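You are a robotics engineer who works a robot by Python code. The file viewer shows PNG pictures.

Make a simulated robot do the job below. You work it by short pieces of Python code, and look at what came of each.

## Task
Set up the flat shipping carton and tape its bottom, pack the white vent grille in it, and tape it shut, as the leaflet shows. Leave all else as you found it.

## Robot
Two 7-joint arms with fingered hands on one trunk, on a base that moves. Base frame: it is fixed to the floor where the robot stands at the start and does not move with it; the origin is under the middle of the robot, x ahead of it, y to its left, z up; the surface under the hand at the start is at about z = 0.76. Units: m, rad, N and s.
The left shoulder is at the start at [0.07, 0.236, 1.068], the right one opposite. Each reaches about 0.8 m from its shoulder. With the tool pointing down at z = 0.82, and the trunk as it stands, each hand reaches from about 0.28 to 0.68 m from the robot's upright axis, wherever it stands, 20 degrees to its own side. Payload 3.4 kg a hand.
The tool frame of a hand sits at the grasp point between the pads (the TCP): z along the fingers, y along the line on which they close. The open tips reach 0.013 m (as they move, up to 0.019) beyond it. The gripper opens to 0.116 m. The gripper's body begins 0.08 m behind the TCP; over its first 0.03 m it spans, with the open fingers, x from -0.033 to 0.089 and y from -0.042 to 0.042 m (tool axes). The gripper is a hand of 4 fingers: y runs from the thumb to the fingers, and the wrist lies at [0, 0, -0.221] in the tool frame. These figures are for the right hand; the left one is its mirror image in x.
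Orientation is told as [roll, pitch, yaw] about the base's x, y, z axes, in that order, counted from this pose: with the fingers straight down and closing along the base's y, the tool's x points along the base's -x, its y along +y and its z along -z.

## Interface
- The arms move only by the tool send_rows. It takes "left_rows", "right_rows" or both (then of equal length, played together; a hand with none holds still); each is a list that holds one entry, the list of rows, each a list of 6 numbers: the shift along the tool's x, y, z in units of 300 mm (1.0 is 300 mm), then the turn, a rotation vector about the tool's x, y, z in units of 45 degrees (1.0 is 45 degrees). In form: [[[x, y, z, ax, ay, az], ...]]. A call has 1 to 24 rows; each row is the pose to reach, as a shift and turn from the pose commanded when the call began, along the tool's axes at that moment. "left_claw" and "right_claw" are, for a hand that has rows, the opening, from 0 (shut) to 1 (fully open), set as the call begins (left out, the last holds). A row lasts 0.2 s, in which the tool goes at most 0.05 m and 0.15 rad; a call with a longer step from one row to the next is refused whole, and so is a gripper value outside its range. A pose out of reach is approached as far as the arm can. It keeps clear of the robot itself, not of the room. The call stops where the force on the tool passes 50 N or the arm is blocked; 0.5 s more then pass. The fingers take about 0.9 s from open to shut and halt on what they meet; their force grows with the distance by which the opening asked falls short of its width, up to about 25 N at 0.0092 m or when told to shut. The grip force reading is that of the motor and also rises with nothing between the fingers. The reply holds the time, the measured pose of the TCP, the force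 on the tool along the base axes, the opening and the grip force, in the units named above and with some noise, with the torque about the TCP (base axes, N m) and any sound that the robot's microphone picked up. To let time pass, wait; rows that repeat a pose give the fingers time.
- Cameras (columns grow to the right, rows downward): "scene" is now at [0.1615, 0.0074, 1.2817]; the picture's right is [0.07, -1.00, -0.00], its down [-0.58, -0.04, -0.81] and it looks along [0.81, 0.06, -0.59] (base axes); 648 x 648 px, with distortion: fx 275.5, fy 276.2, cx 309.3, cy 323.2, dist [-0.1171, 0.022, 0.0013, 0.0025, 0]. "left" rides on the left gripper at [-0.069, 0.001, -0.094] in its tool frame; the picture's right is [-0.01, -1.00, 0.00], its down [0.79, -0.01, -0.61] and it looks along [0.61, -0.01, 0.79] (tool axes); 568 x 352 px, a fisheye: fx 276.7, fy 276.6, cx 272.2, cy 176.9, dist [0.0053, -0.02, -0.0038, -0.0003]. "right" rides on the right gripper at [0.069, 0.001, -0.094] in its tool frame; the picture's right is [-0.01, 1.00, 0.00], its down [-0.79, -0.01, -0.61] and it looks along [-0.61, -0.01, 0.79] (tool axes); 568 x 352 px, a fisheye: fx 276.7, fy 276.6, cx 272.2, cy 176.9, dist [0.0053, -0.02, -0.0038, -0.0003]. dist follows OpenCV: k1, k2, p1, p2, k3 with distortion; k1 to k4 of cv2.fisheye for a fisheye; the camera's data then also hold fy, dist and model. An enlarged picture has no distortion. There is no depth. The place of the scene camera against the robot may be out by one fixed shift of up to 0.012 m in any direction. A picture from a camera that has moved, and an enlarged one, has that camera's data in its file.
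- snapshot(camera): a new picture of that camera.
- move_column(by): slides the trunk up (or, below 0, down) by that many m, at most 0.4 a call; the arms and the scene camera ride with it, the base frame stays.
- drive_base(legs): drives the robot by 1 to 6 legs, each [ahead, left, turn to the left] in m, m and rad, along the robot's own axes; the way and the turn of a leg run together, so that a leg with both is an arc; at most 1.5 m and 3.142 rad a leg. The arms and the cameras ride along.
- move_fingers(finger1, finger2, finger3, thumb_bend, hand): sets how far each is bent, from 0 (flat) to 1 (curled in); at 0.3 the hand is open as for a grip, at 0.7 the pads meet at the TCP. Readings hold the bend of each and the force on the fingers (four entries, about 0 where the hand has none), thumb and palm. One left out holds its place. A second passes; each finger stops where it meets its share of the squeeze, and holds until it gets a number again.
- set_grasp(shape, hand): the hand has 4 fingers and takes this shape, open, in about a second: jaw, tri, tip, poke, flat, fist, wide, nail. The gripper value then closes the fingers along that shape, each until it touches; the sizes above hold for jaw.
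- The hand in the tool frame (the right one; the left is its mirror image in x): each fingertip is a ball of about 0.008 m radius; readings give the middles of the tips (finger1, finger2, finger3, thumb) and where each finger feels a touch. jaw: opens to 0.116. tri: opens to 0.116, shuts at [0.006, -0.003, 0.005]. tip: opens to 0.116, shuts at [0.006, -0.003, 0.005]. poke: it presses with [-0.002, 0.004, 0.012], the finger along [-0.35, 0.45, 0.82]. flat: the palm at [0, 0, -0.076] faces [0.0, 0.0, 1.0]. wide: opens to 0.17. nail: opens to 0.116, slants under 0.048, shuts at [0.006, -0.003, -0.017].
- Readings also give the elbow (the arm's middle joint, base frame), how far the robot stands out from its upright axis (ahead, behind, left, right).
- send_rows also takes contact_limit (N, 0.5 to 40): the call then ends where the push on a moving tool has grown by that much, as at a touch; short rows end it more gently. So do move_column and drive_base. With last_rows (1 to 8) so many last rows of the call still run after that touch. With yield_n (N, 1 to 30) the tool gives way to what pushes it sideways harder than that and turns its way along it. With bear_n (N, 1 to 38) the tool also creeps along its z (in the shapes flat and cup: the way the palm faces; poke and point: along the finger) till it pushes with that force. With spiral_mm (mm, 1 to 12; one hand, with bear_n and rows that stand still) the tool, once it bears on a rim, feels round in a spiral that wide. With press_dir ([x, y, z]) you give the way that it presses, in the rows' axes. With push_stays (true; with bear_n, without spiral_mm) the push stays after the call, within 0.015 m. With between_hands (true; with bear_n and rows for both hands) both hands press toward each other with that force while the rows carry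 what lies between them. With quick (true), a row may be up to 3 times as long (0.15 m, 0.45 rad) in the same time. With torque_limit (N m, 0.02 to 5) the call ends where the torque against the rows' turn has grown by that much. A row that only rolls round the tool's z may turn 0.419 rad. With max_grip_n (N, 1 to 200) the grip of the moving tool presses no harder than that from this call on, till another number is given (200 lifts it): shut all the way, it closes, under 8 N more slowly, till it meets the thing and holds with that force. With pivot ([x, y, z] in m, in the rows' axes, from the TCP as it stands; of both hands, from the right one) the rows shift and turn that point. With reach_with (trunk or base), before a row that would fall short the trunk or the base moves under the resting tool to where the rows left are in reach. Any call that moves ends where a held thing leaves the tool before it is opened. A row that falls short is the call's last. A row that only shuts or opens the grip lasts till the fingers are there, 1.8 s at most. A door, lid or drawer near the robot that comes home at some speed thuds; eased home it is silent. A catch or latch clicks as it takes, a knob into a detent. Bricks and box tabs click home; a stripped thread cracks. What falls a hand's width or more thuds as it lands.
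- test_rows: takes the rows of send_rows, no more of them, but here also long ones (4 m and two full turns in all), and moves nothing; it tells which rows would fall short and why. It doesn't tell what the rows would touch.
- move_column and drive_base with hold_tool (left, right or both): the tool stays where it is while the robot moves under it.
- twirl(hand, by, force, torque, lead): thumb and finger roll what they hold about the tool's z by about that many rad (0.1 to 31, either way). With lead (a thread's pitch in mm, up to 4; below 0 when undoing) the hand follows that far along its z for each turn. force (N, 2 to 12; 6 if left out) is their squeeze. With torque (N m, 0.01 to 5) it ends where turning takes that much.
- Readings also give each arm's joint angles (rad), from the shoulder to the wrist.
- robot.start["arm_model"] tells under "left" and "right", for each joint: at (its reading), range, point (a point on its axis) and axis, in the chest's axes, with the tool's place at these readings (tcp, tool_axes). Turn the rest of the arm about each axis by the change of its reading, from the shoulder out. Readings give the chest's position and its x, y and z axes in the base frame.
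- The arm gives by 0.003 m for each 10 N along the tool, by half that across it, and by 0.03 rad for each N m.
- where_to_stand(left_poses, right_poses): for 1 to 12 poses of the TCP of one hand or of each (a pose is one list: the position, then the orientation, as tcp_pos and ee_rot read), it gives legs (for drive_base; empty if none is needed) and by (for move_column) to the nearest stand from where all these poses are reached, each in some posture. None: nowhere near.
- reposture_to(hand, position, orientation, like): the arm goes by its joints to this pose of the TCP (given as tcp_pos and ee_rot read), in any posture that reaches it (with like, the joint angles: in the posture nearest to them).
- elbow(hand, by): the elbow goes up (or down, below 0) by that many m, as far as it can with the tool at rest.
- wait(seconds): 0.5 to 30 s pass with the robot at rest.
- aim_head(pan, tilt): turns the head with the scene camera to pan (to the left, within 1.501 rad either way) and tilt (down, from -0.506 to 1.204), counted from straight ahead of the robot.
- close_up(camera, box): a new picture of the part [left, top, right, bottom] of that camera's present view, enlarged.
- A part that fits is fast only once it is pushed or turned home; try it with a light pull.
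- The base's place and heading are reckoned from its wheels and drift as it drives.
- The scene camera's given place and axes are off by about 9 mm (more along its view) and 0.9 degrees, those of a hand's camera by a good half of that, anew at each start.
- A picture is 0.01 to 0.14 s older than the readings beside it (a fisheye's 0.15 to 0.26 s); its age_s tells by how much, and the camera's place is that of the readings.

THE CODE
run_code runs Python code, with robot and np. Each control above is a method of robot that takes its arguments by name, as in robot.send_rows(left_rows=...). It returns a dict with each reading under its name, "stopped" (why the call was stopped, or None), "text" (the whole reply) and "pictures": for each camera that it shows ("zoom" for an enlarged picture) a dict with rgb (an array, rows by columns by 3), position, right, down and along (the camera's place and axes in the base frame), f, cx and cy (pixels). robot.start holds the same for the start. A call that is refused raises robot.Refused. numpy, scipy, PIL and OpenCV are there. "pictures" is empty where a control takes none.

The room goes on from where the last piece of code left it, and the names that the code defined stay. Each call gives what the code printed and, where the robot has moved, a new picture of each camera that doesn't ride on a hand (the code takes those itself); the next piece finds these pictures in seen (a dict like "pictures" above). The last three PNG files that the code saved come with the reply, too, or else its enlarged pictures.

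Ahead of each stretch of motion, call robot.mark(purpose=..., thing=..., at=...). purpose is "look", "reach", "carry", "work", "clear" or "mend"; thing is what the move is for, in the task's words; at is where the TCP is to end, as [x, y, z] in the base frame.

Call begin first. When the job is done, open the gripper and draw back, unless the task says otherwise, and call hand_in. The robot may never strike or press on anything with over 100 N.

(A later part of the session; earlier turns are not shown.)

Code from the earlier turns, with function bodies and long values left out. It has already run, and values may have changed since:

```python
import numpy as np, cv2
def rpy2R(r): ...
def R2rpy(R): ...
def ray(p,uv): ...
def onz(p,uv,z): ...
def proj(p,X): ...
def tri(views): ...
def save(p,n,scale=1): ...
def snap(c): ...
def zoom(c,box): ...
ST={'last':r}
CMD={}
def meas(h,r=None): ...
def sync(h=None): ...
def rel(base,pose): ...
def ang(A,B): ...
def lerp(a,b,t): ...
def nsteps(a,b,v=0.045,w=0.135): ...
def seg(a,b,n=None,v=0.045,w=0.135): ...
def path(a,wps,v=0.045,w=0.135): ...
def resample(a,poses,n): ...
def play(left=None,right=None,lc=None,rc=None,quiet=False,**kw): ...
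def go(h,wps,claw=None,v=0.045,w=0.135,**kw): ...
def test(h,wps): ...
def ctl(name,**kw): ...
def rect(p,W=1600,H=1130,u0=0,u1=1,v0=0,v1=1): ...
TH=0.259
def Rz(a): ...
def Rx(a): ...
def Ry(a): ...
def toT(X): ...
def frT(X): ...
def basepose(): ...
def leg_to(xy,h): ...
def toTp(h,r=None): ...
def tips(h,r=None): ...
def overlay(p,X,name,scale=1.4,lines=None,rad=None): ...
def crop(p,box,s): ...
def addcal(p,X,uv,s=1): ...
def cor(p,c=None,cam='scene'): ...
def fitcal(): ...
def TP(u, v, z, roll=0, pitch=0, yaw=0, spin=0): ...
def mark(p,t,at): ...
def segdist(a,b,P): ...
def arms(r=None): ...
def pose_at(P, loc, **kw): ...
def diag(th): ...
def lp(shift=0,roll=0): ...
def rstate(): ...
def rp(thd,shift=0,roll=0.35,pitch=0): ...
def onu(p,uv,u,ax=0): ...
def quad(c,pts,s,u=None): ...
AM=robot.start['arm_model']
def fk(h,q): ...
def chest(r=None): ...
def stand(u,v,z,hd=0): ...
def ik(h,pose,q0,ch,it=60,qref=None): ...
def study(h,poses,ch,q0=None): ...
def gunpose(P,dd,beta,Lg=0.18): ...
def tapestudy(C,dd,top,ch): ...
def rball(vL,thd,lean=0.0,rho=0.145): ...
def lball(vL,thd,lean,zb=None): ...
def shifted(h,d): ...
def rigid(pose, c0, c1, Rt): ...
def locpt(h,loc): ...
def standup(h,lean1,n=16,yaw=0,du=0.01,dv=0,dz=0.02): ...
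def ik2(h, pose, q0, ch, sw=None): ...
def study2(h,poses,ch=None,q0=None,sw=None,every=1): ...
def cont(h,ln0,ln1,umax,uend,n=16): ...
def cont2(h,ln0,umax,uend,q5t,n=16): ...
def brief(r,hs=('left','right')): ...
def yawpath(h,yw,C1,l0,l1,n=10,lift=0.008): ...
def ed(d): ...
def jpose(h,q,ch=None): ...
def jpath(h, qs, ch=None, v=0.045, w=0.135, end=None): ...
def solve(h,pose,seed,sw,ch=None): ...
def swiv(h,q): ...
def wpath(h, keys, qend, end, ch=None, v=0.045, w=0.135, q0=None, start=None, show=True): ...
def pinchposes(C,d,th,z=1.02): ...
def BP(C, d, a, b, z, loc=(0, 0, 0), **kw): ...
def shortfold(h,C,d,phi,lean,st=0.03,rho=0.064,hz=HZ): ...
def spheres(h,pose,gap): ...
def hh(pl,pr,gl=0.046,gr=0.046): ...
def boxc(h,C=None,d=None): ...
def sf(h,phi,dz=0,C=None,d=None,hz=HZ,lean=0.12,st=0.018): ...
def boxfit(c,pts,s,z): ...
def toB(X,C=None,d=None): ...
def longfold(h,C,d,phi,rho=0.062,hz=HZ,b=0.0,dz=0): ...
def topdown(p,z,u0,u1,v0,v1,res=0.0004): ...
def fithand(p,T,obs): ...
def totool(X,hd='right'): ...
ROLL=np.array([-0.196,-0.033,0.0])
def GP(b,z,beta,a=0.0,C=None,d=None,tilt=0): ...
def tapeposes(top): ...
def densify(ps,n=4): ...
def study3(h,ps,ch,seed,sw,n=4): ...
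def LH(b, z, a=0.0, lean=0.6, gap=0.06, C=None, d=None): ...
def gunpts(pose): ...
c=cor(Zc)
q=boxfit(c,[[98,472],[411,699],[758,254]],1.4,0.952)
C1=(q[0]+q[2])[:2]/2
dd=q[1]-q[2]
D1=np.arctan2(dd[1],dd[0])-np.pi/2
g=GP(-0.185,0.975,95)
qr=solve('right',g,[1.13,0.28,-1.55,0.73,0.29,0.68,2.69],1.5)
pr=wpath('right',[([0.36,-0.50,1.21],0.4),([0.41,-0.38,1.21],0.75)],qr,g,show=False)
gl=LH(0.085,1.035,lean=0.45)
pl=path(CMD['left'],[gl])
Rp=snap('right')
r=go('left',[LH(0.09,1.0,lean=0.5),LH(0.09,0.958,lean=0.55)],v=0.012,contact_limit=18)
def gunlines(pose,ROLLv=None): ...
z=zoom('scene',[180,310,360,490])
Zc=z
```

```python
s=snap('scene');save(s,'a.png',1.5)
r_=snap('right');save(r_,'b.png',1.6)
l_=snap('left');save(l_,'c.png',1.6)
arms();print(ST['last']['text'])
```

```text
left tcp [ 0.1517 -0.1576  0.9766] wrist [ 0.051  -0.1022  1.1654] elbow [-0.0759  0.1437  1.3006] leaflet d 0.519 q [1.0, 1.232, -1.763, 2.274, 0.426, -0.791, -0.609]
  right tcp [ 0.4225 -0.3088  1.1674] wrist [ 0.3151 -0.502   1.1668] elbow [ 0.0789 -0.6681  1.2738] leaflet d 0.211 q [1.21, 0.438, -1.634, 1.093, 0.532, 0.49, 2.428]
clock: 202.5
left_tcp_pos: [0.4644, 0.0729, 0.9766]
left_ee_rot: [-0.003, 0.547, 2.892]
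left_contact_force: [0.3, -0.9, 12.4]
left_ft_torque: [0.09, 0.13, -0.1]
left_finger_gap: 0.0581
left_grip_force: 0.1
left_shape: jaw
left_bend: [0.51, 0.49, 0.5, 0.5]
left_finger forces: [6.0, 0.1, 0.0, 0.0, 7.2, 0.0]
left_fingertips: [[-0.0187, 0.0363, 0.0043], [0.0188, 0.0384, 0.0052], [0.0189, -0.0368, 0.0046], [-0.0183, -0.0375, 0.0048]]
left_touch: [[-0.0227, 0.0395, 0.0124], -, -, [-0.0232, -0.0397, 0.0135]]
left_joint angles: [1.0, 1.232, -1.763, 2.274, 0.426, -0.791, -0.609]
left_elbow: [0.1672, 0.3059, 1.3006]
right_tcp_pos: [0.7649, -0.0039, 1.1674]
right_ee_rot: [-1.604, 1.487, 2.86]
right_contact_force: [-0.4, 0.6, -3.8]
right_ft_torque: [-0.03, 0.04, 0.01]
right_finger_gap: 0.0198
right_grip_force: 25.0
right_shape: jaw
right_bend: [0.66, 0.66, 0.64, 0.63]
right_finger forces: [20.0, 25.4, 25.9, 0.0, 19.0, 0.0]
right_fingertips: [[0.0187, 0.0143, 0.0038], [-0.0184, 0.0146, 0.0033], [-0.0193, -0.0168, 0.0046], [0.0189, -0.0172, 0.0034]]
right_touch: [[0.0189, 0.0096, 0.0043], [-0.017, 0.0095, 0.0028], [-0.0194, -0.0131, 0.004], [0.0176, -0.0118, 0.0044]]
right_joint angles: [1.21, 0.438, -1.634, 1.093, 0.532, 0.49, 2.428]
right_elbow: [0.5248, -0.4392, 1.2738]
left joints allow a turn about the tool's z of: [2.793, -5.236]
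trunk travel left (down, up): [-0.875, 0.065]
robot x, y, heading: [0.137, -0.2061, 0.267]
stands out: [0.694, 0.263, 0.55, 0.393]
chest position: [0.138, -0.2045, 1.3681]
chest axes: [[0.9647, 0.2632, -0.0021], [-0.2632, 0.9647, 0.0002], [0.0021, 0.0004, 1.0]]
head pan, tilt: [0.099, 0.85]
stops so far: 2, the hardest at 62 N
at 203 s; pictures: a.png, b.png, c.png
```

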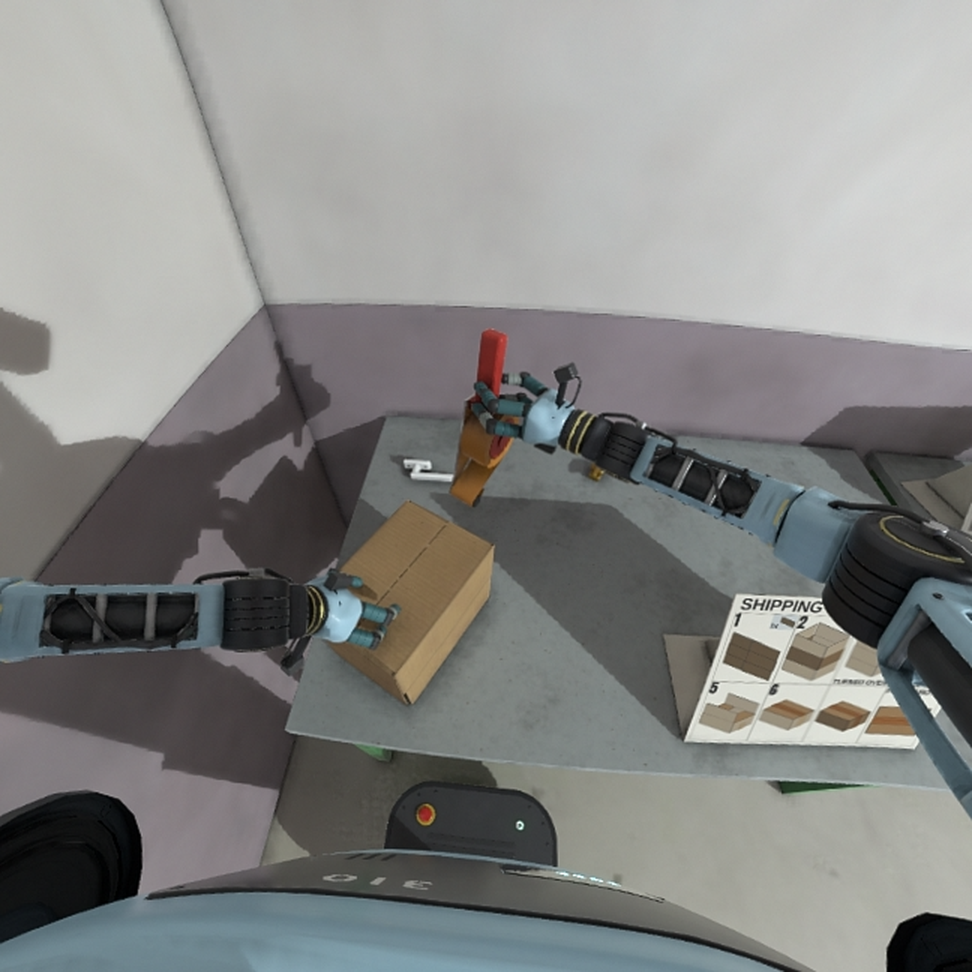

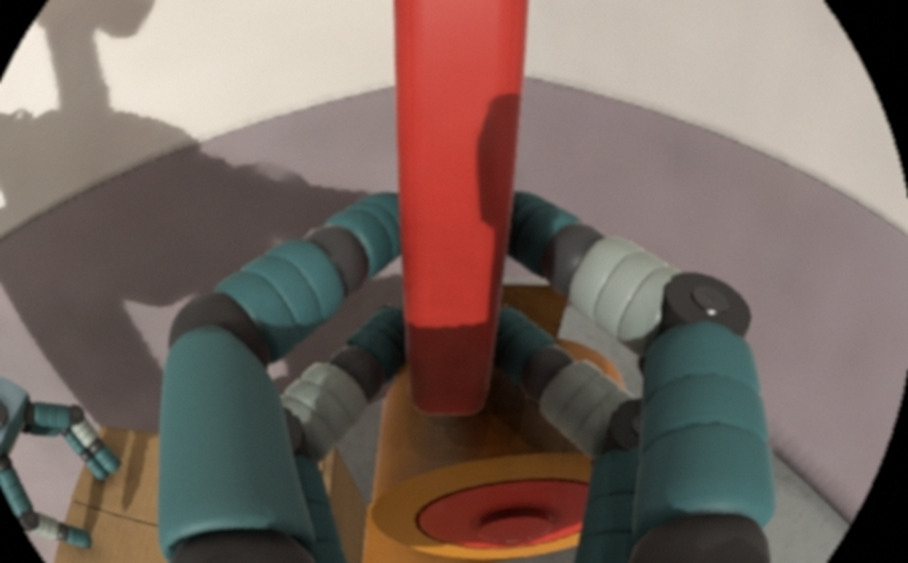

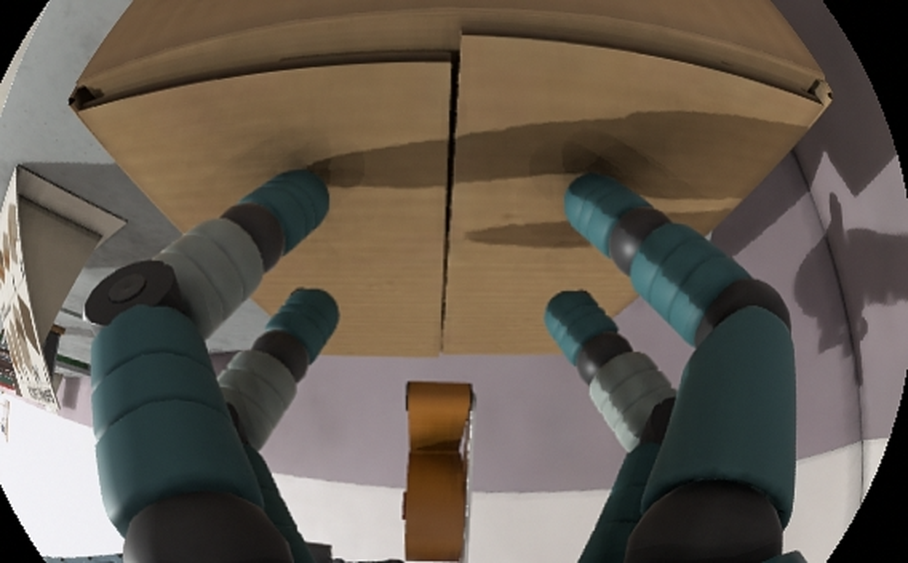

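```python
Z=zoom('scene',[200,290,380,480]);Zc=cor(Z);save(Z,'a.png',1.5)
Zl=zoom('left',[180,150,380,350]);save(Zl,'b.png',1.4)
print(Z['rgb'].shape,Zl['rgb'].shape)
e,t=ed(D1)
def boxlines(C,d,z0=0.852,z1=0.952,A=0.0915,B=0.131):
    e,t=ed(d);c=np.array([C[0],C[1],0])
    P=lambda a,b,z: frT(c+a*e+b*t+[0,0,z])
    cs=[(A,B),(A,-B),(-A,-B),(-A,B)];L=[]
    for i in range(4):
        for z in (z0,z1):L.append((P(*cs[i],z),P(*cs[(i+1)%4],z)))
        L.append((P(*cs[i],z0),P(*cs[i],z1)))
    L.append((P(0,B,z1),P(0,-B,z1)))
    return L
overlay(Zc,[frT([C1[0],C1[1],0.952])],'c.png',1.5,lines=boxlines(C1,D1)+gunlines(meas('right')))
```

```text
(648, 648, 3) (568, 568, 3)
at 203 s; pictures: a.png, b.png, c.png
```

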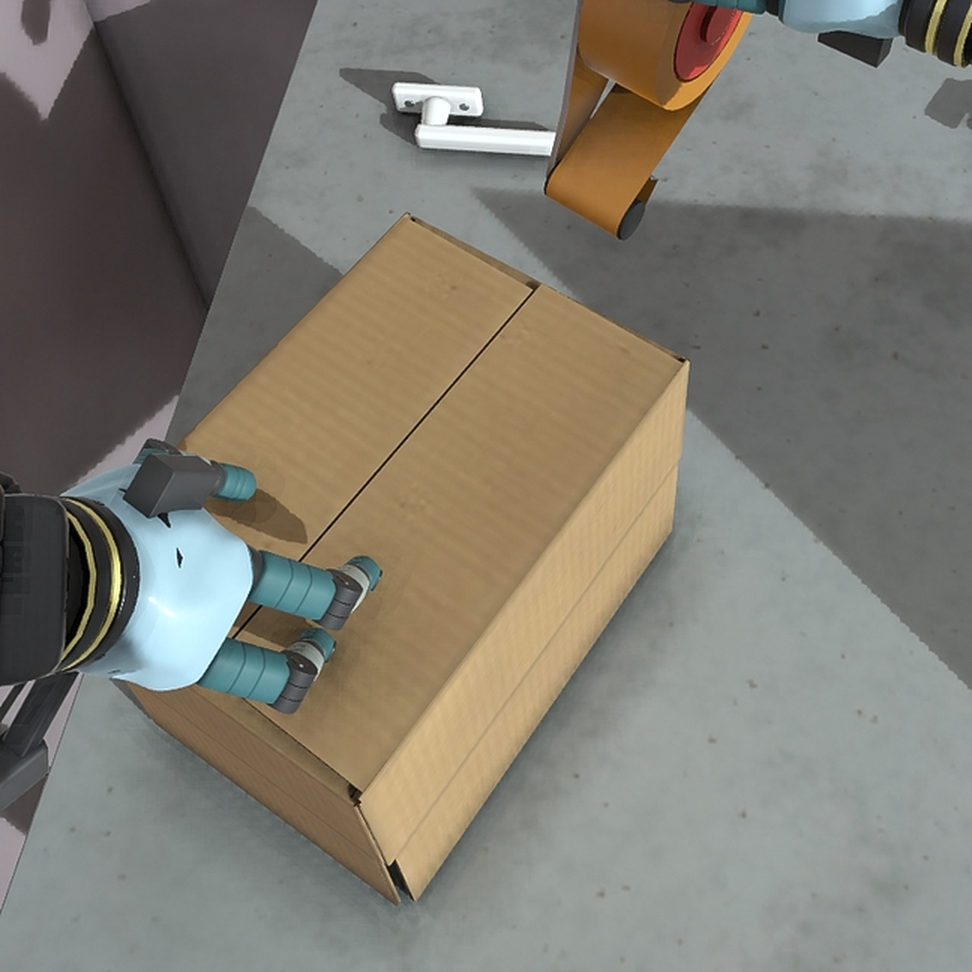

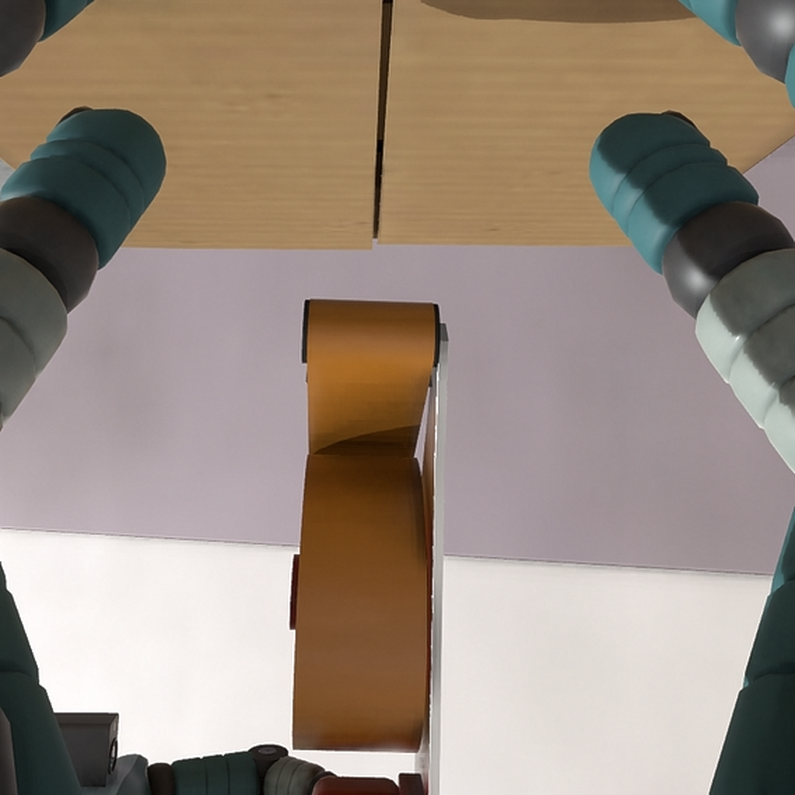

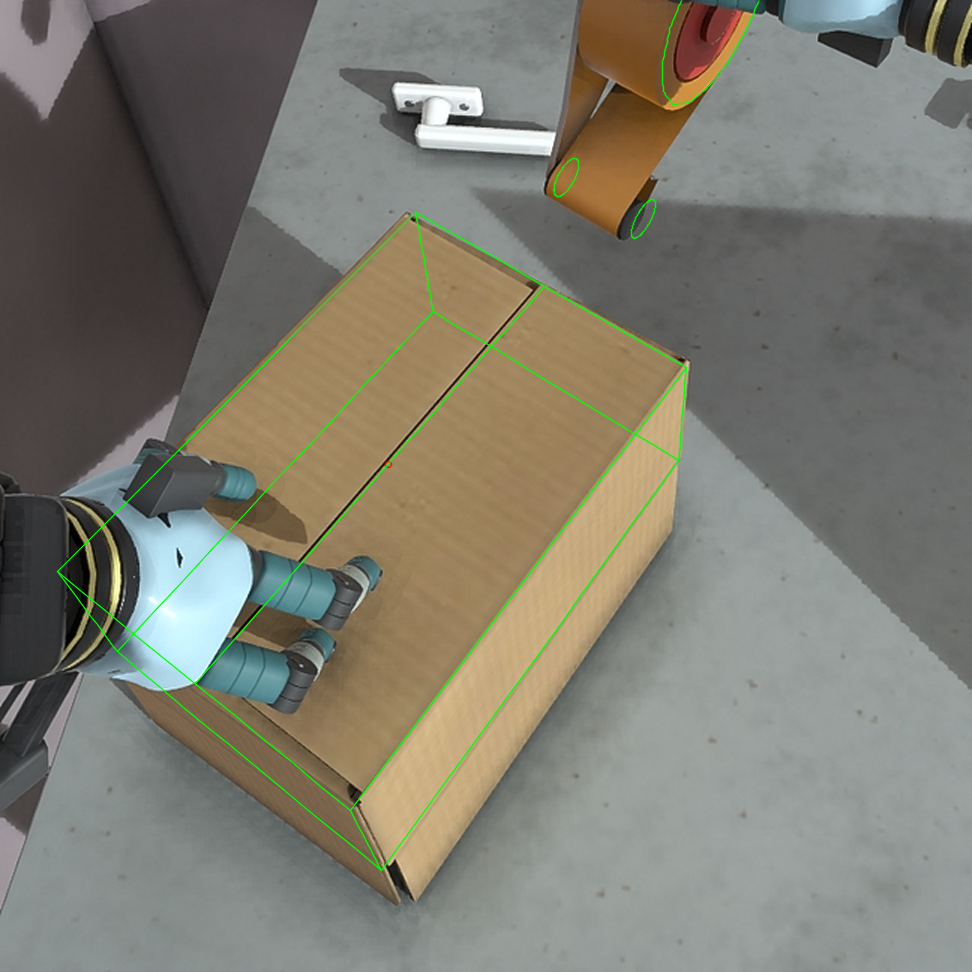

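```python
print(basepose())
```

```text
[ 0.137  -0.2061  0.267 ]
at 203 s; pictures: none, as the robot has not moved
```

```python
print({h:AM[h]['range'] for h in AM})
ch=chest();
for h in ('left','right'):
    q=ST['last'][h+'_joint angles'];pts=fk(h,q)[2];print(h,'shoulder',toT(ch[0]+ch[1]@pts[1]),np.linalg.norm(pts[3]-pts[1]),np.linalg.norm(pts[5]-pts[3]),swiv(h,np.array(q)))
A0=-0.002
run1=[GP(-0.15,0.897,93,A0),GP(-0.143,0.955,90,A0),GP(-0.131,0.967,82,A0),GP(-0.05,0.967,72,A0),GP(0.02,0.967,62,A0)]
run2=[GP(0.02,0.967,62,A0),GP(0.08,0.967,48,A0),GP(0.131,0.967,35,A0),GP(0.143,0.955,28,A0),GP(0.143,0.897,20,A0),GP(0.143,0.897,40,A0),GP(0.143,0.897,60,A0)]
q=study2('right',run1)
for (u,v,z,hd) in [(-0.236,-0.3435,1.36,0),(-0.36,-0.3435,1.36,0),(-0.30,-0.45,1.33,0.3),(-0.25,-0.5,1.33,0.5)]:
    print(u,v,z,hd)
    study2('right',run2,stand(u,v,z,hd),q)
```

```text
{'left': [[-1.15192, 2.96706], [-0.40143, 2.56563], [-2.56563, 2.56563], [0.03491, 2.51327], [-2.86234, 2.86234], [-2.00713, 2.00713], [-3.00197, 3.00197]], 'right': [[-1.15192, 2.96706], [-0.40143, 2.56563], [-2.56563, 2.56563], [0.03491, 2.51327], [-2.86234, 2.86234], [-2.00713, 2.00713], [-3.00197, 3.00197]]}
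left shoulder [-0.17   -0.1051  1.3682] 0.27503282327902423 0.3049210504159216 1.641798456273244
right shoulder [-0.1665 -0.5772  1.3683] 0.27504567105743793 0.30488384015891207 1.5731534582060298
r 0 tcp [ 0.386 -0.289  1.091] err 0.000 sw 1.57 q [ 1.07  0.36 -1.68  1.01  0.69  0.57  2.15] el [ 0.07 -0.64  1.24] wr [ 0.28 -0.48  1.09] dL 0.176
r 1 tcp [ 0.371 -0.28   1.151] err 0.000 sw 1.57 q [ 1.18  0.48 -1.68  1.31  0.87  0.4   1.96] el [ 0.07 -0.68  1.27] wr [ 0.26 -0.47  1.15] dL 0.206
r 2 tcp [ 0.336 -0.261  1.166] err 0.000 sw 1.57 q [ 1.21  0.53 -1.72  1.5   1.25  0.34  1.44] el [ 0.07 -0.69  1.28] wr [ 0.23 -0.45  1.17] dL 0.221
r 3 tcp [ 0.235 -0.205  1.164] err 0.000 sw 1.57 q [ 1.24  0.48 -1.87  1.82  2.05  0.52  0.43] el [ 0.07 -0.68  1.28] wr [ 0.13 -0.4   1.16] dL 0.248
r 4 tcp [ 0.145 -0.155  1.156] err 0.000 sw 1.57 q [ 1.26  0.27 -2.02  1.95  2.3   0.84  0.  ] el [ 0.09 -0.62  1.28] wr [ 0.04 -0.35  1.16] dL 0.268
-0.236 -0.3435 1.36 0
r 0 tcp [ 0.145 -0.155  1.156] err 0.000 sw 1.57 q [ 1.28  0.27 -2.01  1.95  2.32  0.83 -0.01] el [ 0.09 -0.63  1.27] wr [ 0.04 -0.35  1.16] dL 0.265
r 1 tcp [ 0.054 -0.105  1.135] err 0.000 sw 1.57 q [ 1.25 -0.06 -2.16  1.92  2.44  1.15 -0.31] el [ 0.08 -0.54  1.26] wr [-0.05 -0.3   1.13] dL 0.288
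r 2 tcp [-0.022 -0.063  1.106] err 0.000 sw 1.57 q [ 1.17 -0.37 -2.29  1.76  2.52  1.35 -0.52] el [ 0.05 -0.46  1.25] wr [-0.13 -0.26  1.11] dL 0.336
r 3 tcp [-0.046 -0.05   1.076] err 0.000 sw 1.57 q [ 1.07 -0.48 -2.38  1.62  2.51  1.38 -0.58] el [ 0.03 -0.44  1.23] wr [-0.15 -0.24  1.08] dL 0.353
r 4 tcp [-0.059 -0.042  0.995] err 0.000 sw 1.57 q [ 0.82 -0.57 -2.61  1.25  2.42  1.34 -0.55] el [-0.02 -0.42  1.19] wr [-0.17 -0.24  1.  ] dL 0.368
r 5 tcp [-0.021 -0.064  1.048] err 0.000 sw 1.57 q [ 1.04 -0.4  -2.41  1.56  2.41  1.32 -0.31] el [ 0.03 -0.45  1.22] wr [-0.13 -0.26  1.05] dL 0.330
r 6 tcp [ 0.031 -0.092  1.083] err 0.000 sw 1.57 q [ 1.15 -0.18 -2.28  1.75  2.36  1.21 -0.01] el [ 0.07 -0.51  1.24] wr [-0.08 -0.29  1.08] dL 0.293
-0.36 -0.3435 1.36 0
r 0 tcp [ 0.145 -0.155  1.156] err 0.000 sw 1.57 q [ 1.24  0.26 -1.84  1.55  2.04  0.47  0.35] el [-0.04 -0.62  1.27] wr [ 0.04 -0.35  1.16] dL 0.318
r 1 tcp [ 0.054 -0.105  1.135] err 0.000 sw 1.57 q [ 1.23  0.09 -1.98  1.66  2.29  0.74 -0.15] el [-0.04 -0.58  1.26] wr [-0.05 -0.3   1.13] dL 0.336
r 2 tcp [-0.022 -0.063  1.106] err 0.000 sw 1.57 q [ 1.18 -0.14 -2.11  1.61  2.37  0.96 -0.42] el [-0.05 -0.52  1.25] wr [-0.13 -0.26  1.11] dL 0.359
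r 3 tcp [-0.046 -0.05   1.076] err 0.000 sw 1.57 q [ 1.11 -0.24 -2.2   1.5   2.34  1.02 -0.5 ] el [-0.07 -0.49  1.23] wr [-0.15 -0.24  1.08] dL 0.373
r 4 tcp [-0.059 -0.042  0.995] err 0.000 sw 1.57 q [ 0.9  -0.36 -2.36  1.14  2.18  1.02 -0.43] el [-0.11 -0.46  1.19] wr [-0.17 -0.24  1.  ] dL 0.400
r 5 tcp [-0.021 -0.064  1.048] err 0.000 sw 1.57 q [ 1.06 -0.19 -2.2   1.41  2.22  0.96 -0.19] el [-0.07 -0.51  1.22] wr [-0.13 -0.26  1.05] dL 0.362
r 6 tcp [ 0.031 -0.092  1.083] err 0.000 sw 1.57 q [ 1.14 -0.01 -2.08  1.52  2.18  0.82  0.15] el [-0.05 -0.55  1.23] wr [-0.08 -0.29  1.08] dL 0.338
-0.3 -0.45 1.33 0.3
r 0 tcp [ 0.145 -0.155  1.156] err 0.000 sw 1.57 q [ 1.3   0.3  -1.86  1.78  2.53  0.84 -0.09] el [ 0.1  -0.63  1.25] wr [ 0.04 -0.35  1.16] dL 0.244
r 1 tcp [ 0.054 -0.105  1.135] err 0.000 sw 1.57 q [ 1.28  0.   -1.96  1.71  2.6   1.09 -0.36] el [ 0.07 -0.55  1.24] wr [-0.05 -0.3   1.13] dL 0.271
r 2 tcp [-0.022 -0.063  1.106] err 0.000 sw 1.57 q [ 1.21 -0.29 -2.06  1.52  2.65  1.22 -0.56] el [ 0.03 -0.49  1.23] wr [-0.13 -0.26  1.11] dL 0.316
r 3 tcp [-0.046 -0.05   1.076] err 0.000 sw 1.57 q [ 1.13 -0.4  -2.14  1.37  2.62  1.23 -0.62] el [-0.   -0.47  1.21] wr [-0.15 -0.24  1.08] dL 0.335
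r 4 tcp [-0.059 -0.042  0.995] err 0.000 sw 1.57 q [ 0.89 -0.53 -2.33  0.97  2.51  1.16 -0.57] el [-0.06 -0.46  1.17] wr [-0.17 -0.24  1.  ] dL 0.358
r 5 tcp [-0.021 -0.064  1.048] err 0.000 sw 1.57 q [ 1.09 -0.33 -2.17  1.33  2.54  1.19 -0.35] el [ 0.01 -0.49  1.2 ] wr [-0.13 -0.26  1.05] dL 0.314
r 6 tcp [ 0.031 -0.092  1.083] err 0.000 sw 1.57 q [ 1.19 -0.12 -2.06  1.55  2.52  1.13 -0.05] el [ 0.05 -0.53  1.22] wr [-0.08 -0.29  1.08] dL 0.275
-0.25 -0.5 1.33 0.5
r 0 tcp [ 0.145 -0.155  1.156] err 0.000 sw 1.57 q [ 1.31  0.31 -1.89  1.88  2.62  1.12 -0.16] el [ 0.18 -0.6   1.25] wr [ 0.04 -0.35  1.16] dL 0.236
r 1 tcp [ 0.054 -0.105  1.135] err 0.000 sw 1.57 q [ 1.28 -0.04 -1.97  1.7   2.7   1.31 -0.39] el [ 0.13 -0.52  1.24] wr [-0.05 -0.3   1.13] dL 0.272
r 2 tcp [-0.022 -0.063  1.106] err 0.000 sw 1.57 q [ 1.19 -0.36 -2.06  1.41  2.74  1.37 -0.57] el [ 0.06 -0.46  1.23] wr [-0.13 -0.26  1.11] dL 0.318
r 3 tcp [-0.046 -0.05   1.076] err 0.000 sw 1.57 q [ 1.1  -0.48 -2.14  1.22  2.73  1.34 -0.63] el [ 0.03 -0.45  1.21] wr [-0.15 -0.24  1.08] dL 0.333
r 4 tcp [-0.059 -0.042  0.995] err 0.000 sw 1.57 q [ 0.81 -0.64 -2.36  0.74  2.63  1.21 -0.58] el [-0.04 -0.45  1.17] wr [-0.17 -0.24  1.  ] dL 0.353
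r 5 tcp [-0.021 -0.064  1.048] err 0.000 sw 1.57 q [ 1.06 -0.4  -2.17  1.22  2.66  1.32 -0.37] el [ 0.04 -0.46  1.2 ] wr [-0.13 -0.26  1.05] dL 0.310
r 6 tcp [ 0.031 -0.092  1.083] err 0.000 sw 1.57 q [ 1.18 -0.17 -2.07  1.51  2.63  1.32 -0.09] el [ 0.1  -0.5   1.22] wr [-0.08 -0.29  1.08] dL 0.274
at 203 s; pictures: none, as the robot has not moved
```

```python
def roller(r=None,C=None,d=None):
    p,R=meas('right',r);return toB(toT(p+R@ROLL),C,d)[0]
def gunF(r=None,d=None):
    r=r or ST['last'];e,t=ed(D1 if d is None else d);F=Rz(-TH)@np.array(r['right_contact_force']);T=Rz(-TH)@np.array(r['right_ft_torque'])
    FL=Rz(-TH)@np.array(r['left_contact_force'])
    print('  roller',np.round(roller(r),4),'F(e,t,z)',np.round([F@e,F@t,F[2]+3.4],1),'T(e,t,z)',np.round([T@e,T@t,T[2]],2),'| left F',np.round([FL@e,FL@t,FL[2]],1),'ff',r['right_finger forces'][:5],'tips y',np.round(np.array(r['right_fingertips'])[:,1],4))
gunF()
mark('work','tape the carton bottom with the tape gun',GP(-0.143,0.902,93,A0)[0])
r=go('right',[GP(-0.154,0.902,93,A0)],v=0.03,quiet=True);gunF()
r=go('right',[GP(-0.134,0.902,93,A0)],v=0.004,contact_limit=2.5,quiet=True);print(r['stopped']);gunF()
print([l for l in r['text'].split('\n') if 'sound' in l.lower() or 'heard' in l.lower()])
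Z=zoom('scene',[230,270,350,390]);save(Z,'a.png',1.4)
```

```text
roller [-0.0013 -0.1855  0.9748] F(e,t,z) [ 0.5  0.5 -0.4] T(e,t,z) [0.03 0.04 0.01] | left F [-0.8 -0.5 12.4] ff [20.0, 25.4, 25.9, 0.0, 19.0] tips y [ 0.0143  0.0146 -0.0168 -0.0172]
  roller [-0.0047 -0.1545  0.9012] F(e,t,z) [ 0.3 -0.7 -0.9] T(e,t,z) [0.07 0.03 0.  ] | left F [ 0.4  0.5 13.5] ff [20.2, 25.9, 27.0, 0.0, 19.0] tips y [ 0.0143  0.0146 -0.017  -0.0172]
stopped in row 5 (right hand): the force on the tool changed by as much as was asked; the commanded pose now lies on the row's line, as far along as the tool got
  roller [-0.0014 -0.1395  0.9004] F(e,t,z) [ 0.7 -1.5 -0.5] T(e,t,z) [-0.31  0.03  0.05] | left F [0.  0.2 7.4] ff [19.4, 27.5, 24.4, 0.1, 20.7] tips y [ 0.0143  0.016  -0.0147 -0.017 ]
[]
at 206 s; pictures: scene, a.png
```

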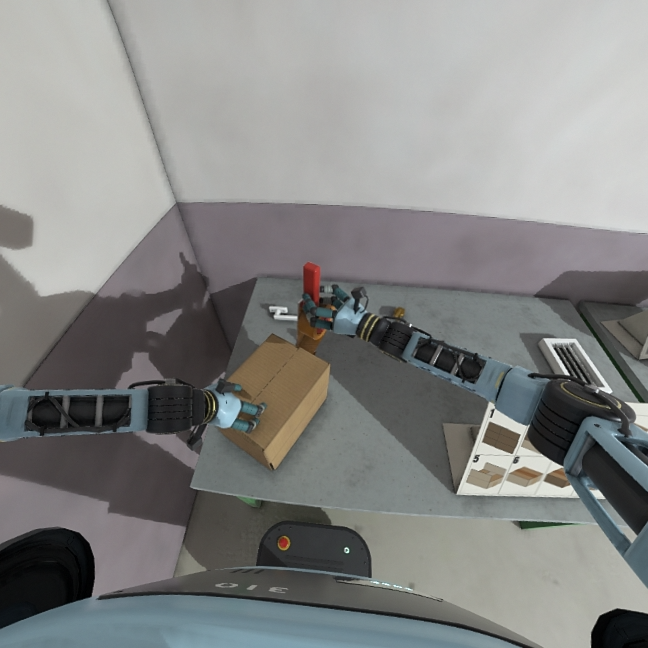

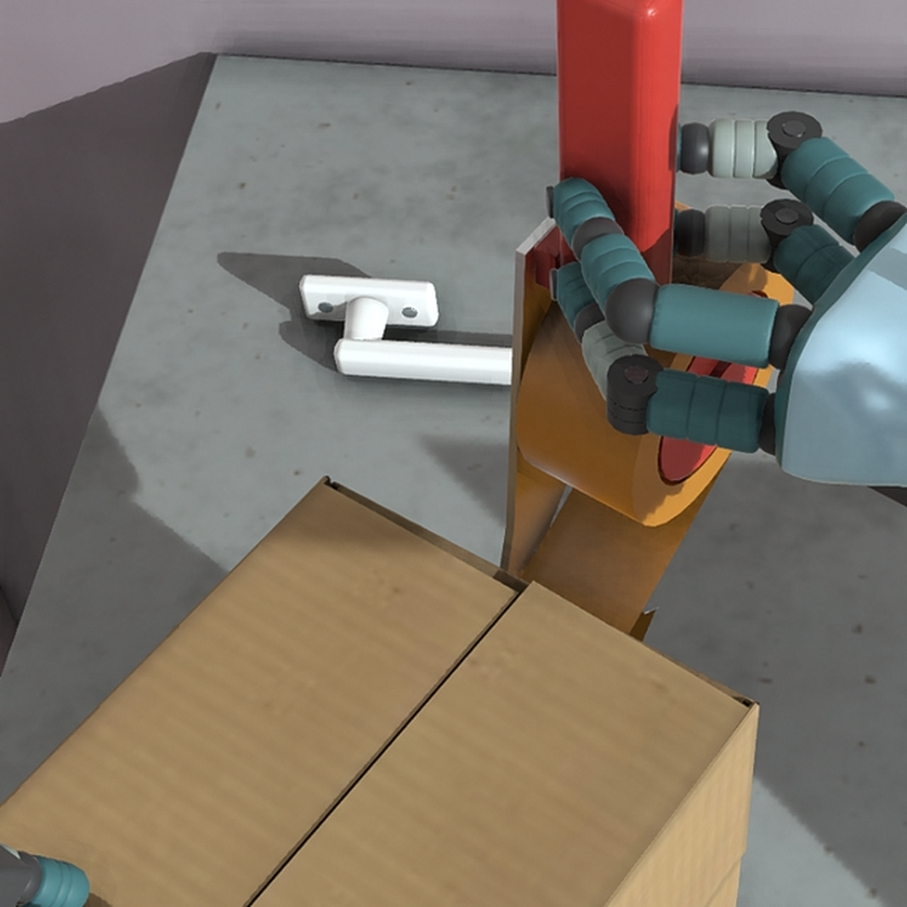

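```python
Z=zoom('scene',[200,290,380,480]);Zc=cor(Z)
def gunpose(r=None):
    # tool pose corrected for the handle's give in the fingers
    r=r or ST['last'];p,R=meas('right',r);y=np.array(r['right_fingertips'])[:,1]-Y0
    yf=(y[1]+y[2])/2;yr=(y[0]+y[3])/2;a=(yr-yf)/0.038
    return p+R[:,1]*(yf+yr)/2,R@Rz(a)
Y0=np.array([0.0143,0.0146,-0.0168,-0.0172])
gp=gunpose();print(toB(toT(gp[0]+gp[1]@ROLL)))
overlay(Zc,[frT([C1[0],C1[1],0.952])],'a.png',1.5,lines=boxlines(C1,D1)+gunlines(gp))
l_=snap('left');save(l_,'b.png',1.6)
r_=snap('right');save(r_,'c.png',1.6)
print(ST['last']['text'])
```

```text
[[-0.0014 -0.1489  0.8989]]
clock: 206.4
left_tcp_pos: [0.4627, 0.0735, 0.9782]
left_ee_rot: [0.001, 0.549, 2.895]
left_contact_force: [-0.2, 0.1, 7.4]
left_ft_torque: [0.03, 0.08, -0.03]
left_finger_gap: 0.0627
left_grip_force: 0.0
left_shape: jaw
left_bend: [0.48, 0.49, 0.5, 0.49]
left_finger forces: [3.2, 0.0, 0.0, 0.1, 3.4, 0.0]
left_fingertips: [[-0.0189, 0.0399, 0.0045], [0.0188, 0.0384, 0.0052], [0.0189, -0.0368, 0.0046], [-0.0187, -0.04, 0.0054]]
left_touch: [[-0.0232, 0.0439, 0.0131], -, -, [-0.0242, -0.0432, 0.0124]]
left_joint angles: [1.004, 1.237, -1.761, 2.281, 0.433, -0.792, -0.611]
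left_elbow: [0.1681, 0.3073, 1.3014]
right_tcp_pos: [0.7109, 0.0097, 1.0952]
right_ee_rot: [-1.644, 1.537, 2.821]
right_contact_force: [1.6, 0.3, -3.9]
right_ft_torque: [-0.1, -0.29, 0.05]
right_finger_gap: 0.0203
right_grip_force: 25.0
right_shape: jaw
right_bend: [0.66, 0.65, 0.65, 0.63]
right_finger forces: [19.4, 27.5, 24.4, 0.1, 20.7, 0.0]
right_fingertips: [[0.0187, 0.0143, 0.0038], [-0.0184, 0.016, 0.0038], [-0.0185, -0.0147, 0.0036], [0.0182, -0.017, 0.0045]]
right_touch: [[0.0182, 0.0102, 0.0036], [-0.0191, 0.0111, 0.0031], [-0.0178, -0.0109, 0.0038], [0.0178, -0.0115, 0.0037]]
right_joint angles: [0.976, 0.412, -1.517, 1.143, 0.534, 0.461, 2.15]
right_elbow: [0.4973, -0.434, 1.2202]
right joints allow a turn about the tool's z of: [1.047, -6.109]
trunk travel left (down, up): [-0.875, 0.065]
robot x, y, heading: [0.137, -0.2061, 0.267]
stands out: [0.644, 0.263, 0.551, 0.386]
chest position: [0.1397, -0.2046, 1.369]
chest axes: [[0.9647, 0.2632, -0.0029], [-0.2632, 0.9647, -0.0003], [0.0027, 0.0011, 1.0]]
head pan, tilt: [0.099, 0.85]
stops so far: 2, the hardest at 62 N
stopped in row 5 (right hand): the force on the tool changed by as much as was asked; the commanded pose now lies on the row's line, as far along as the tool got
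at 206 s; pictures: a.png, b.png, c.png
```

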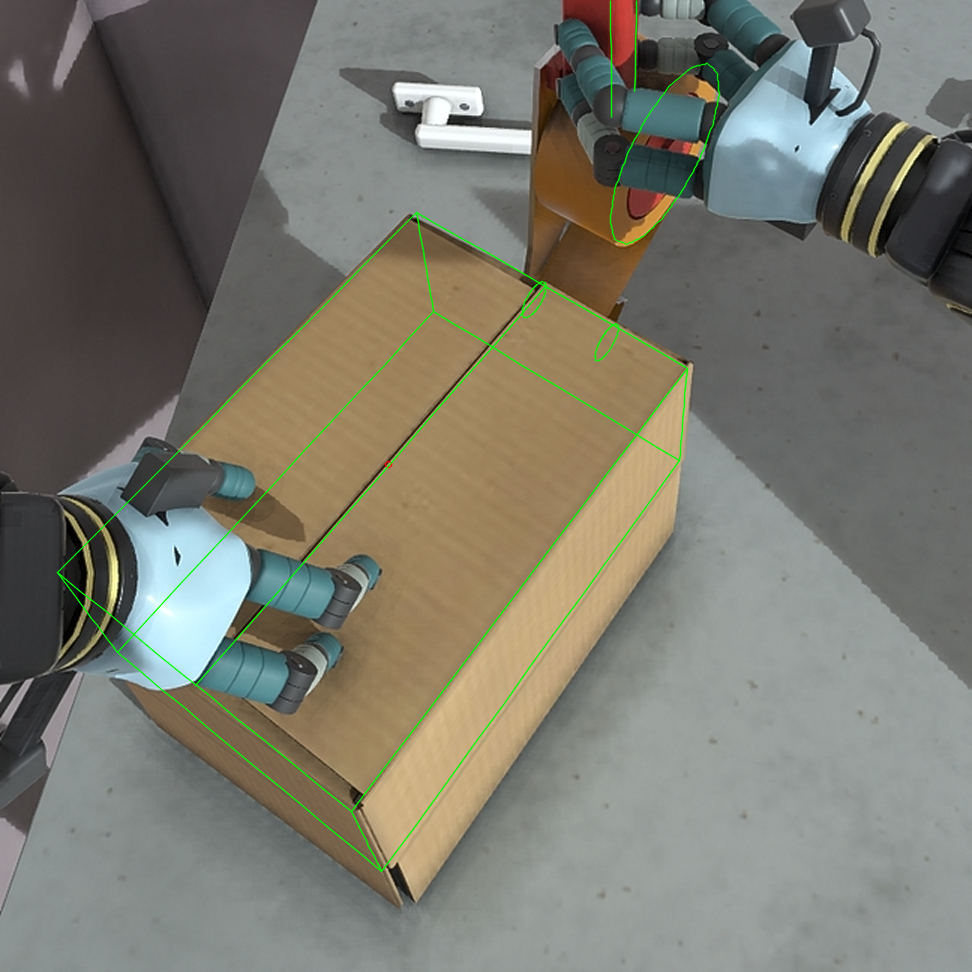

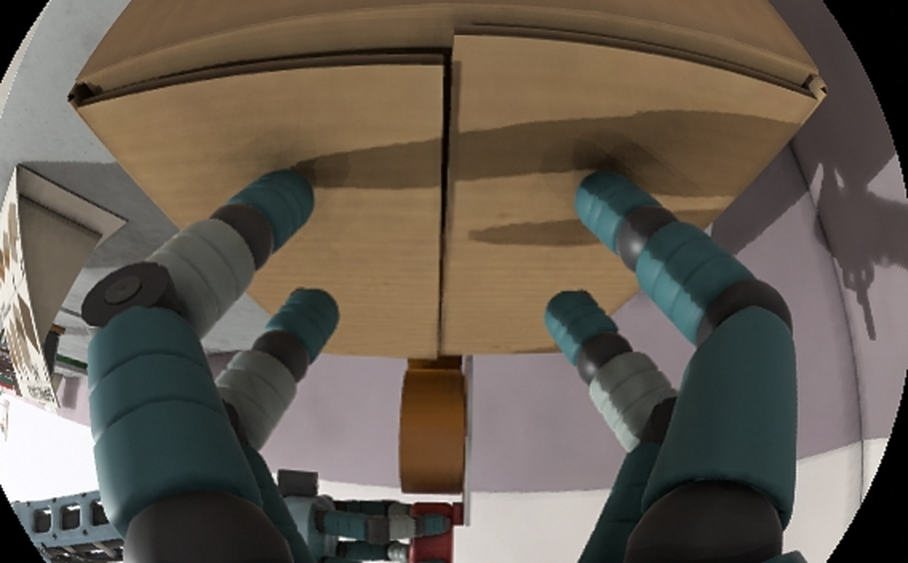

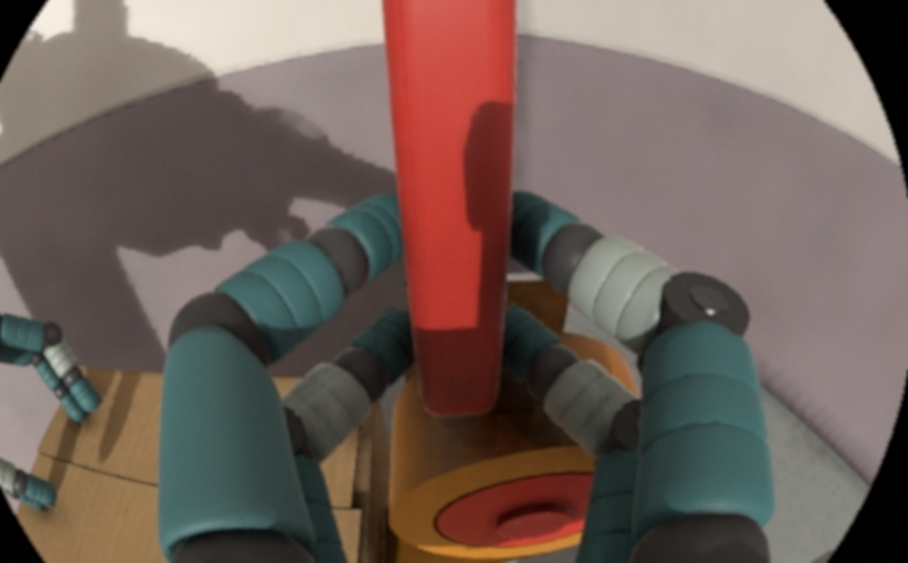

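```python
print(toB(toT(CMD['right'][0]+CMD['right'][1]@ROLL)))
pr=[GP(-0.135,0.901,93,A0),GP(-0.131,0.901,93,A0),GP(-0.131,0.901,93,A0)]
pl=[shifted('left',[0,0,-0.0015])]*3
r=play(left=pl,right=pr,lc=0.51,quiet=True);gunF();print(r['stopped'])
r=go('right',[GP(-0.131,0.926,93,A0)],v=0.009,quiet=True);gunF();print(r['stopped'])
def extra(r=None):
    r=r or ST['last'];keys=set(r.keys())
    for l in r['text'].split('\n'):
        k=l.split(':')[0]
        if k not in keys or 'sound' in k or 'mean' in k: print('  |',l)
extra()
Z=zoom('scene',[250,280,350,380]);save(Z,'a.png',1.4)
r_=snap('right');save(r_,'b.png',1.6)
```

```text
[[-0.0014 -0.1395  0.9004]]
  roller [-0.0024 -0.1325  0.9031] F(e,t,z) [ 0.  -3.  -0.8] T(e,t,z) [-0.53 -0.06  0.  ] | left F [-0.   0.6  6.7] ff [19.2, 29.3, 22.6, 0.0, 22.6] tips y [ 0.0143  0.0173 -0.0138 -0.017 ]
None
  roller [-0.0027 -0.1313  0.9263] F(e,t,z) [ 0.2 -3.6  0.1] T(e,t,z) [-0.58 -0.   -0.03] | left F [0.4 0.3 7.2] ff [20.3, 28.4, 21.9, 0.0, 23.7] tips y [ 0.0143  0.0173 -0.0138 -0.0161]
None
at 209 s; pictures: scene, a.png, b.png
```

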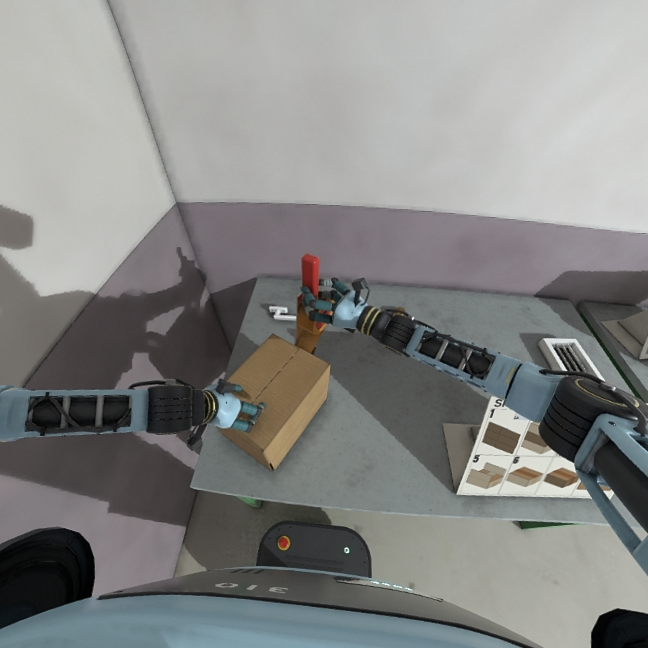

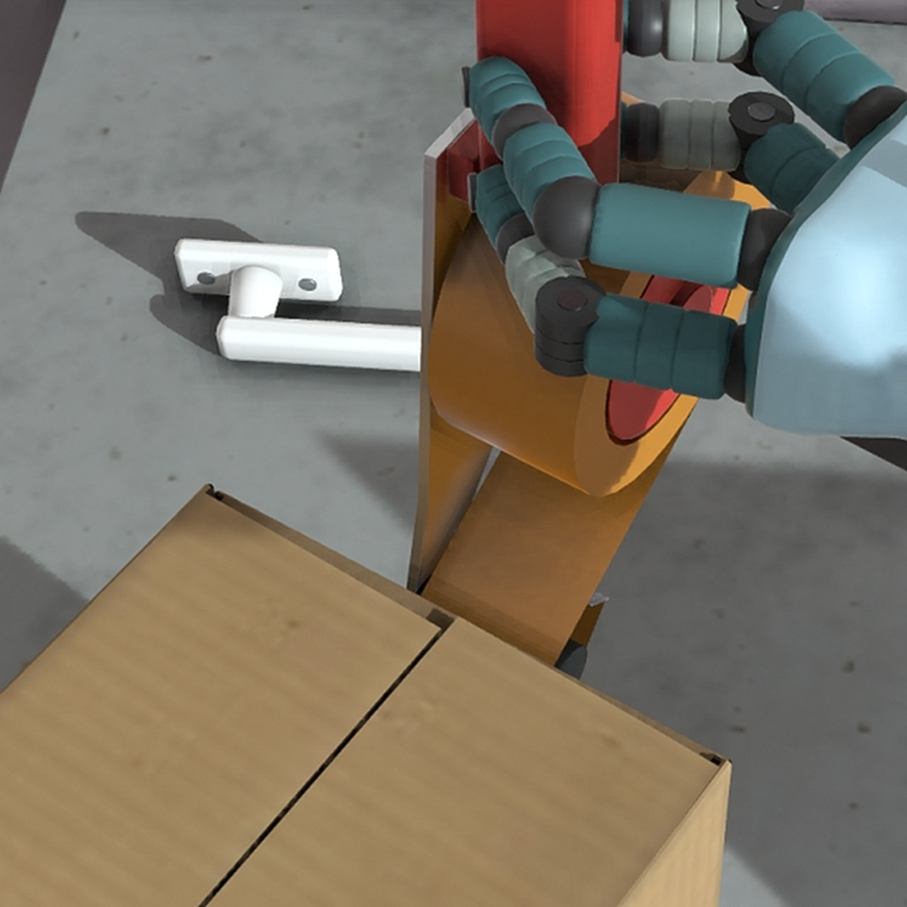

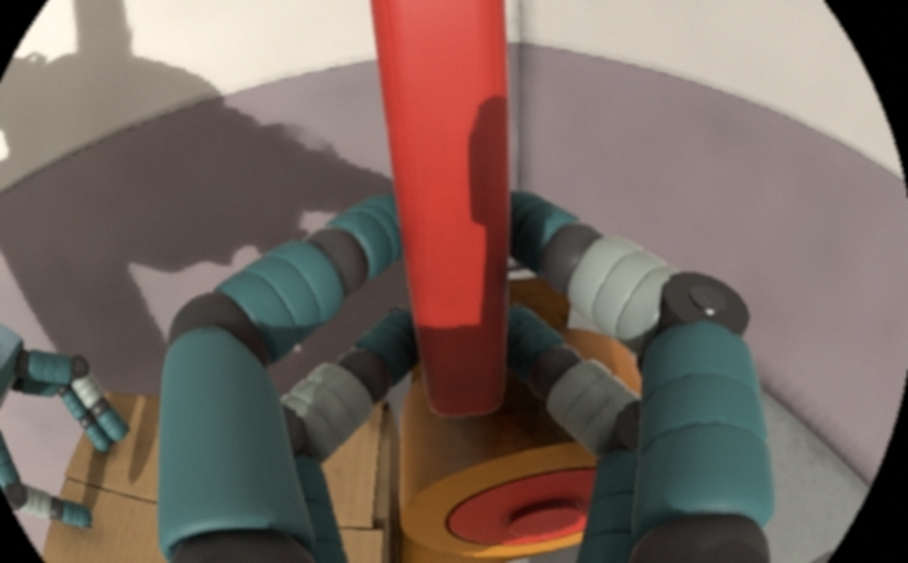

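```python
for k,v in list(globals().items()):
    if isinstance(v,dict) and 'rgb' in v: print(k,v['rgb'].shape,np.round(toT(v['position']),2),round(v['f']))
import glob,os
print(sorted(glob.glob('*.png')))
Z=zoom('scene',[290,325,335,370]);save(Z,'a.png',1.4)
Zr=zoom('right',[200,250,300,352]);save(Zr,'b.png',1.4)
Zl=zoom('left',[225,195,325,295]);save(Zl,'c.png',1.4)
```

```text
s (648, 648, 3) [-0.09 -0.33  1.56] 276
c (648, 648, 3) [-0.09 -0.33  1.5 ] 933
P0 (648, 648, 3) [-0.16 -0.14  1.28] 276
L0 (352, 568, 3) [ 0.3  -0.12  1.05] 277
R0p (352, 568, 3) [ 0.02 -0.49  1.05] 277
S1 (648, 648, 3) [-0.2  -0.21  1.29] 276
ZL (648, 648, 3) [-0.2  -0.21  1.29] 1084
ZT (648, 648, 3) [-0.2  -0.21  1.29] 1947
za (648, 648, 3) [-0.2  -0.21  1.29] 1593
zb (648, 648, 3) [-0.2  -0.21  1.29] 1598
Za (648, 648, 3) [-0.2  -0.21  1.29] 1160
Zb (648, 648, 3) [-0.2  -0.21  1.29] 1278
S2 (648, 648, 3) [-0.08 -0.33  1.26] 276
Zh (648, 648, 3) [-0.08 -0.33  1.26] 1218
Zc (648, 648, 3) [-0.09 -0.33  1.55] 894
Zg (648, 648, 3) [-0.09 -0.33  1.56] 1229
Ca (630, 980, 3) [-0.16 -0.14  1.28] 1928
Cb (490, 980, 3) [-0.16 -0.14  1.28] 1928
Lc (352, 568, 3) [ 0.36 -0.17  1.05] 277
Z1 (648, 648, 3) [-0.08 -0.33  1.4 ] 1445
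Z2 (648, 648, 3) [-0.08 -0.33  1.4 ] 1401
a (648, 648, 3) [-0.02 -0.66  1.5 ] 1964
b (648, 648, 3) [-0.08 -0.29  1.5 ] 1271
pr_ (352, 568, 3) [ 0.26 -0.52  0.92] 277
pl_ (352, 568, 3) [0.26 0.14 0.89] 277
Lp (352, 568, 3) [ 0.15 -0.11  1.17] 277
Rp (352, 568, 3) [ 0.38 -0.39  1.23] 277
G0 (648, 648, 3) [-0.08 -0.29  1.51] 1271
G0b (648, 648, 3) [-0.08 -0.29  1.51] 1357
G1 (648, 648, 3) [-0.02 -0.66  1.51] 1964
G2 (648, 648, 3) [-0.02 -0.66  1.51] 1977
G3 (648, 648, 3) [ 0.02 -0.68  1.5 ] 1455
g3 (648, 648, 3) [ 0.02 -0.68  1.5 ] 1455
RG0 (352, 568, 3) [ 0.38 -0.96  0.88] 277
r_ (352, 568, 3) [ 0.33 -0.36  1.19] 277
l_ (352, 568, 3) [ 0.06 -0.11  1.02] 277
Z (648, 648, 3) [-0.09 -0.33  1.56] 1770
Zl (568, 568, 3) [ 0.06 -0.11  1.02] 640
['a.png', 'b.png', 'c.png', 'left.png', 'right.png']
at 209 s; pictures: a.png, b.png, c.png
```

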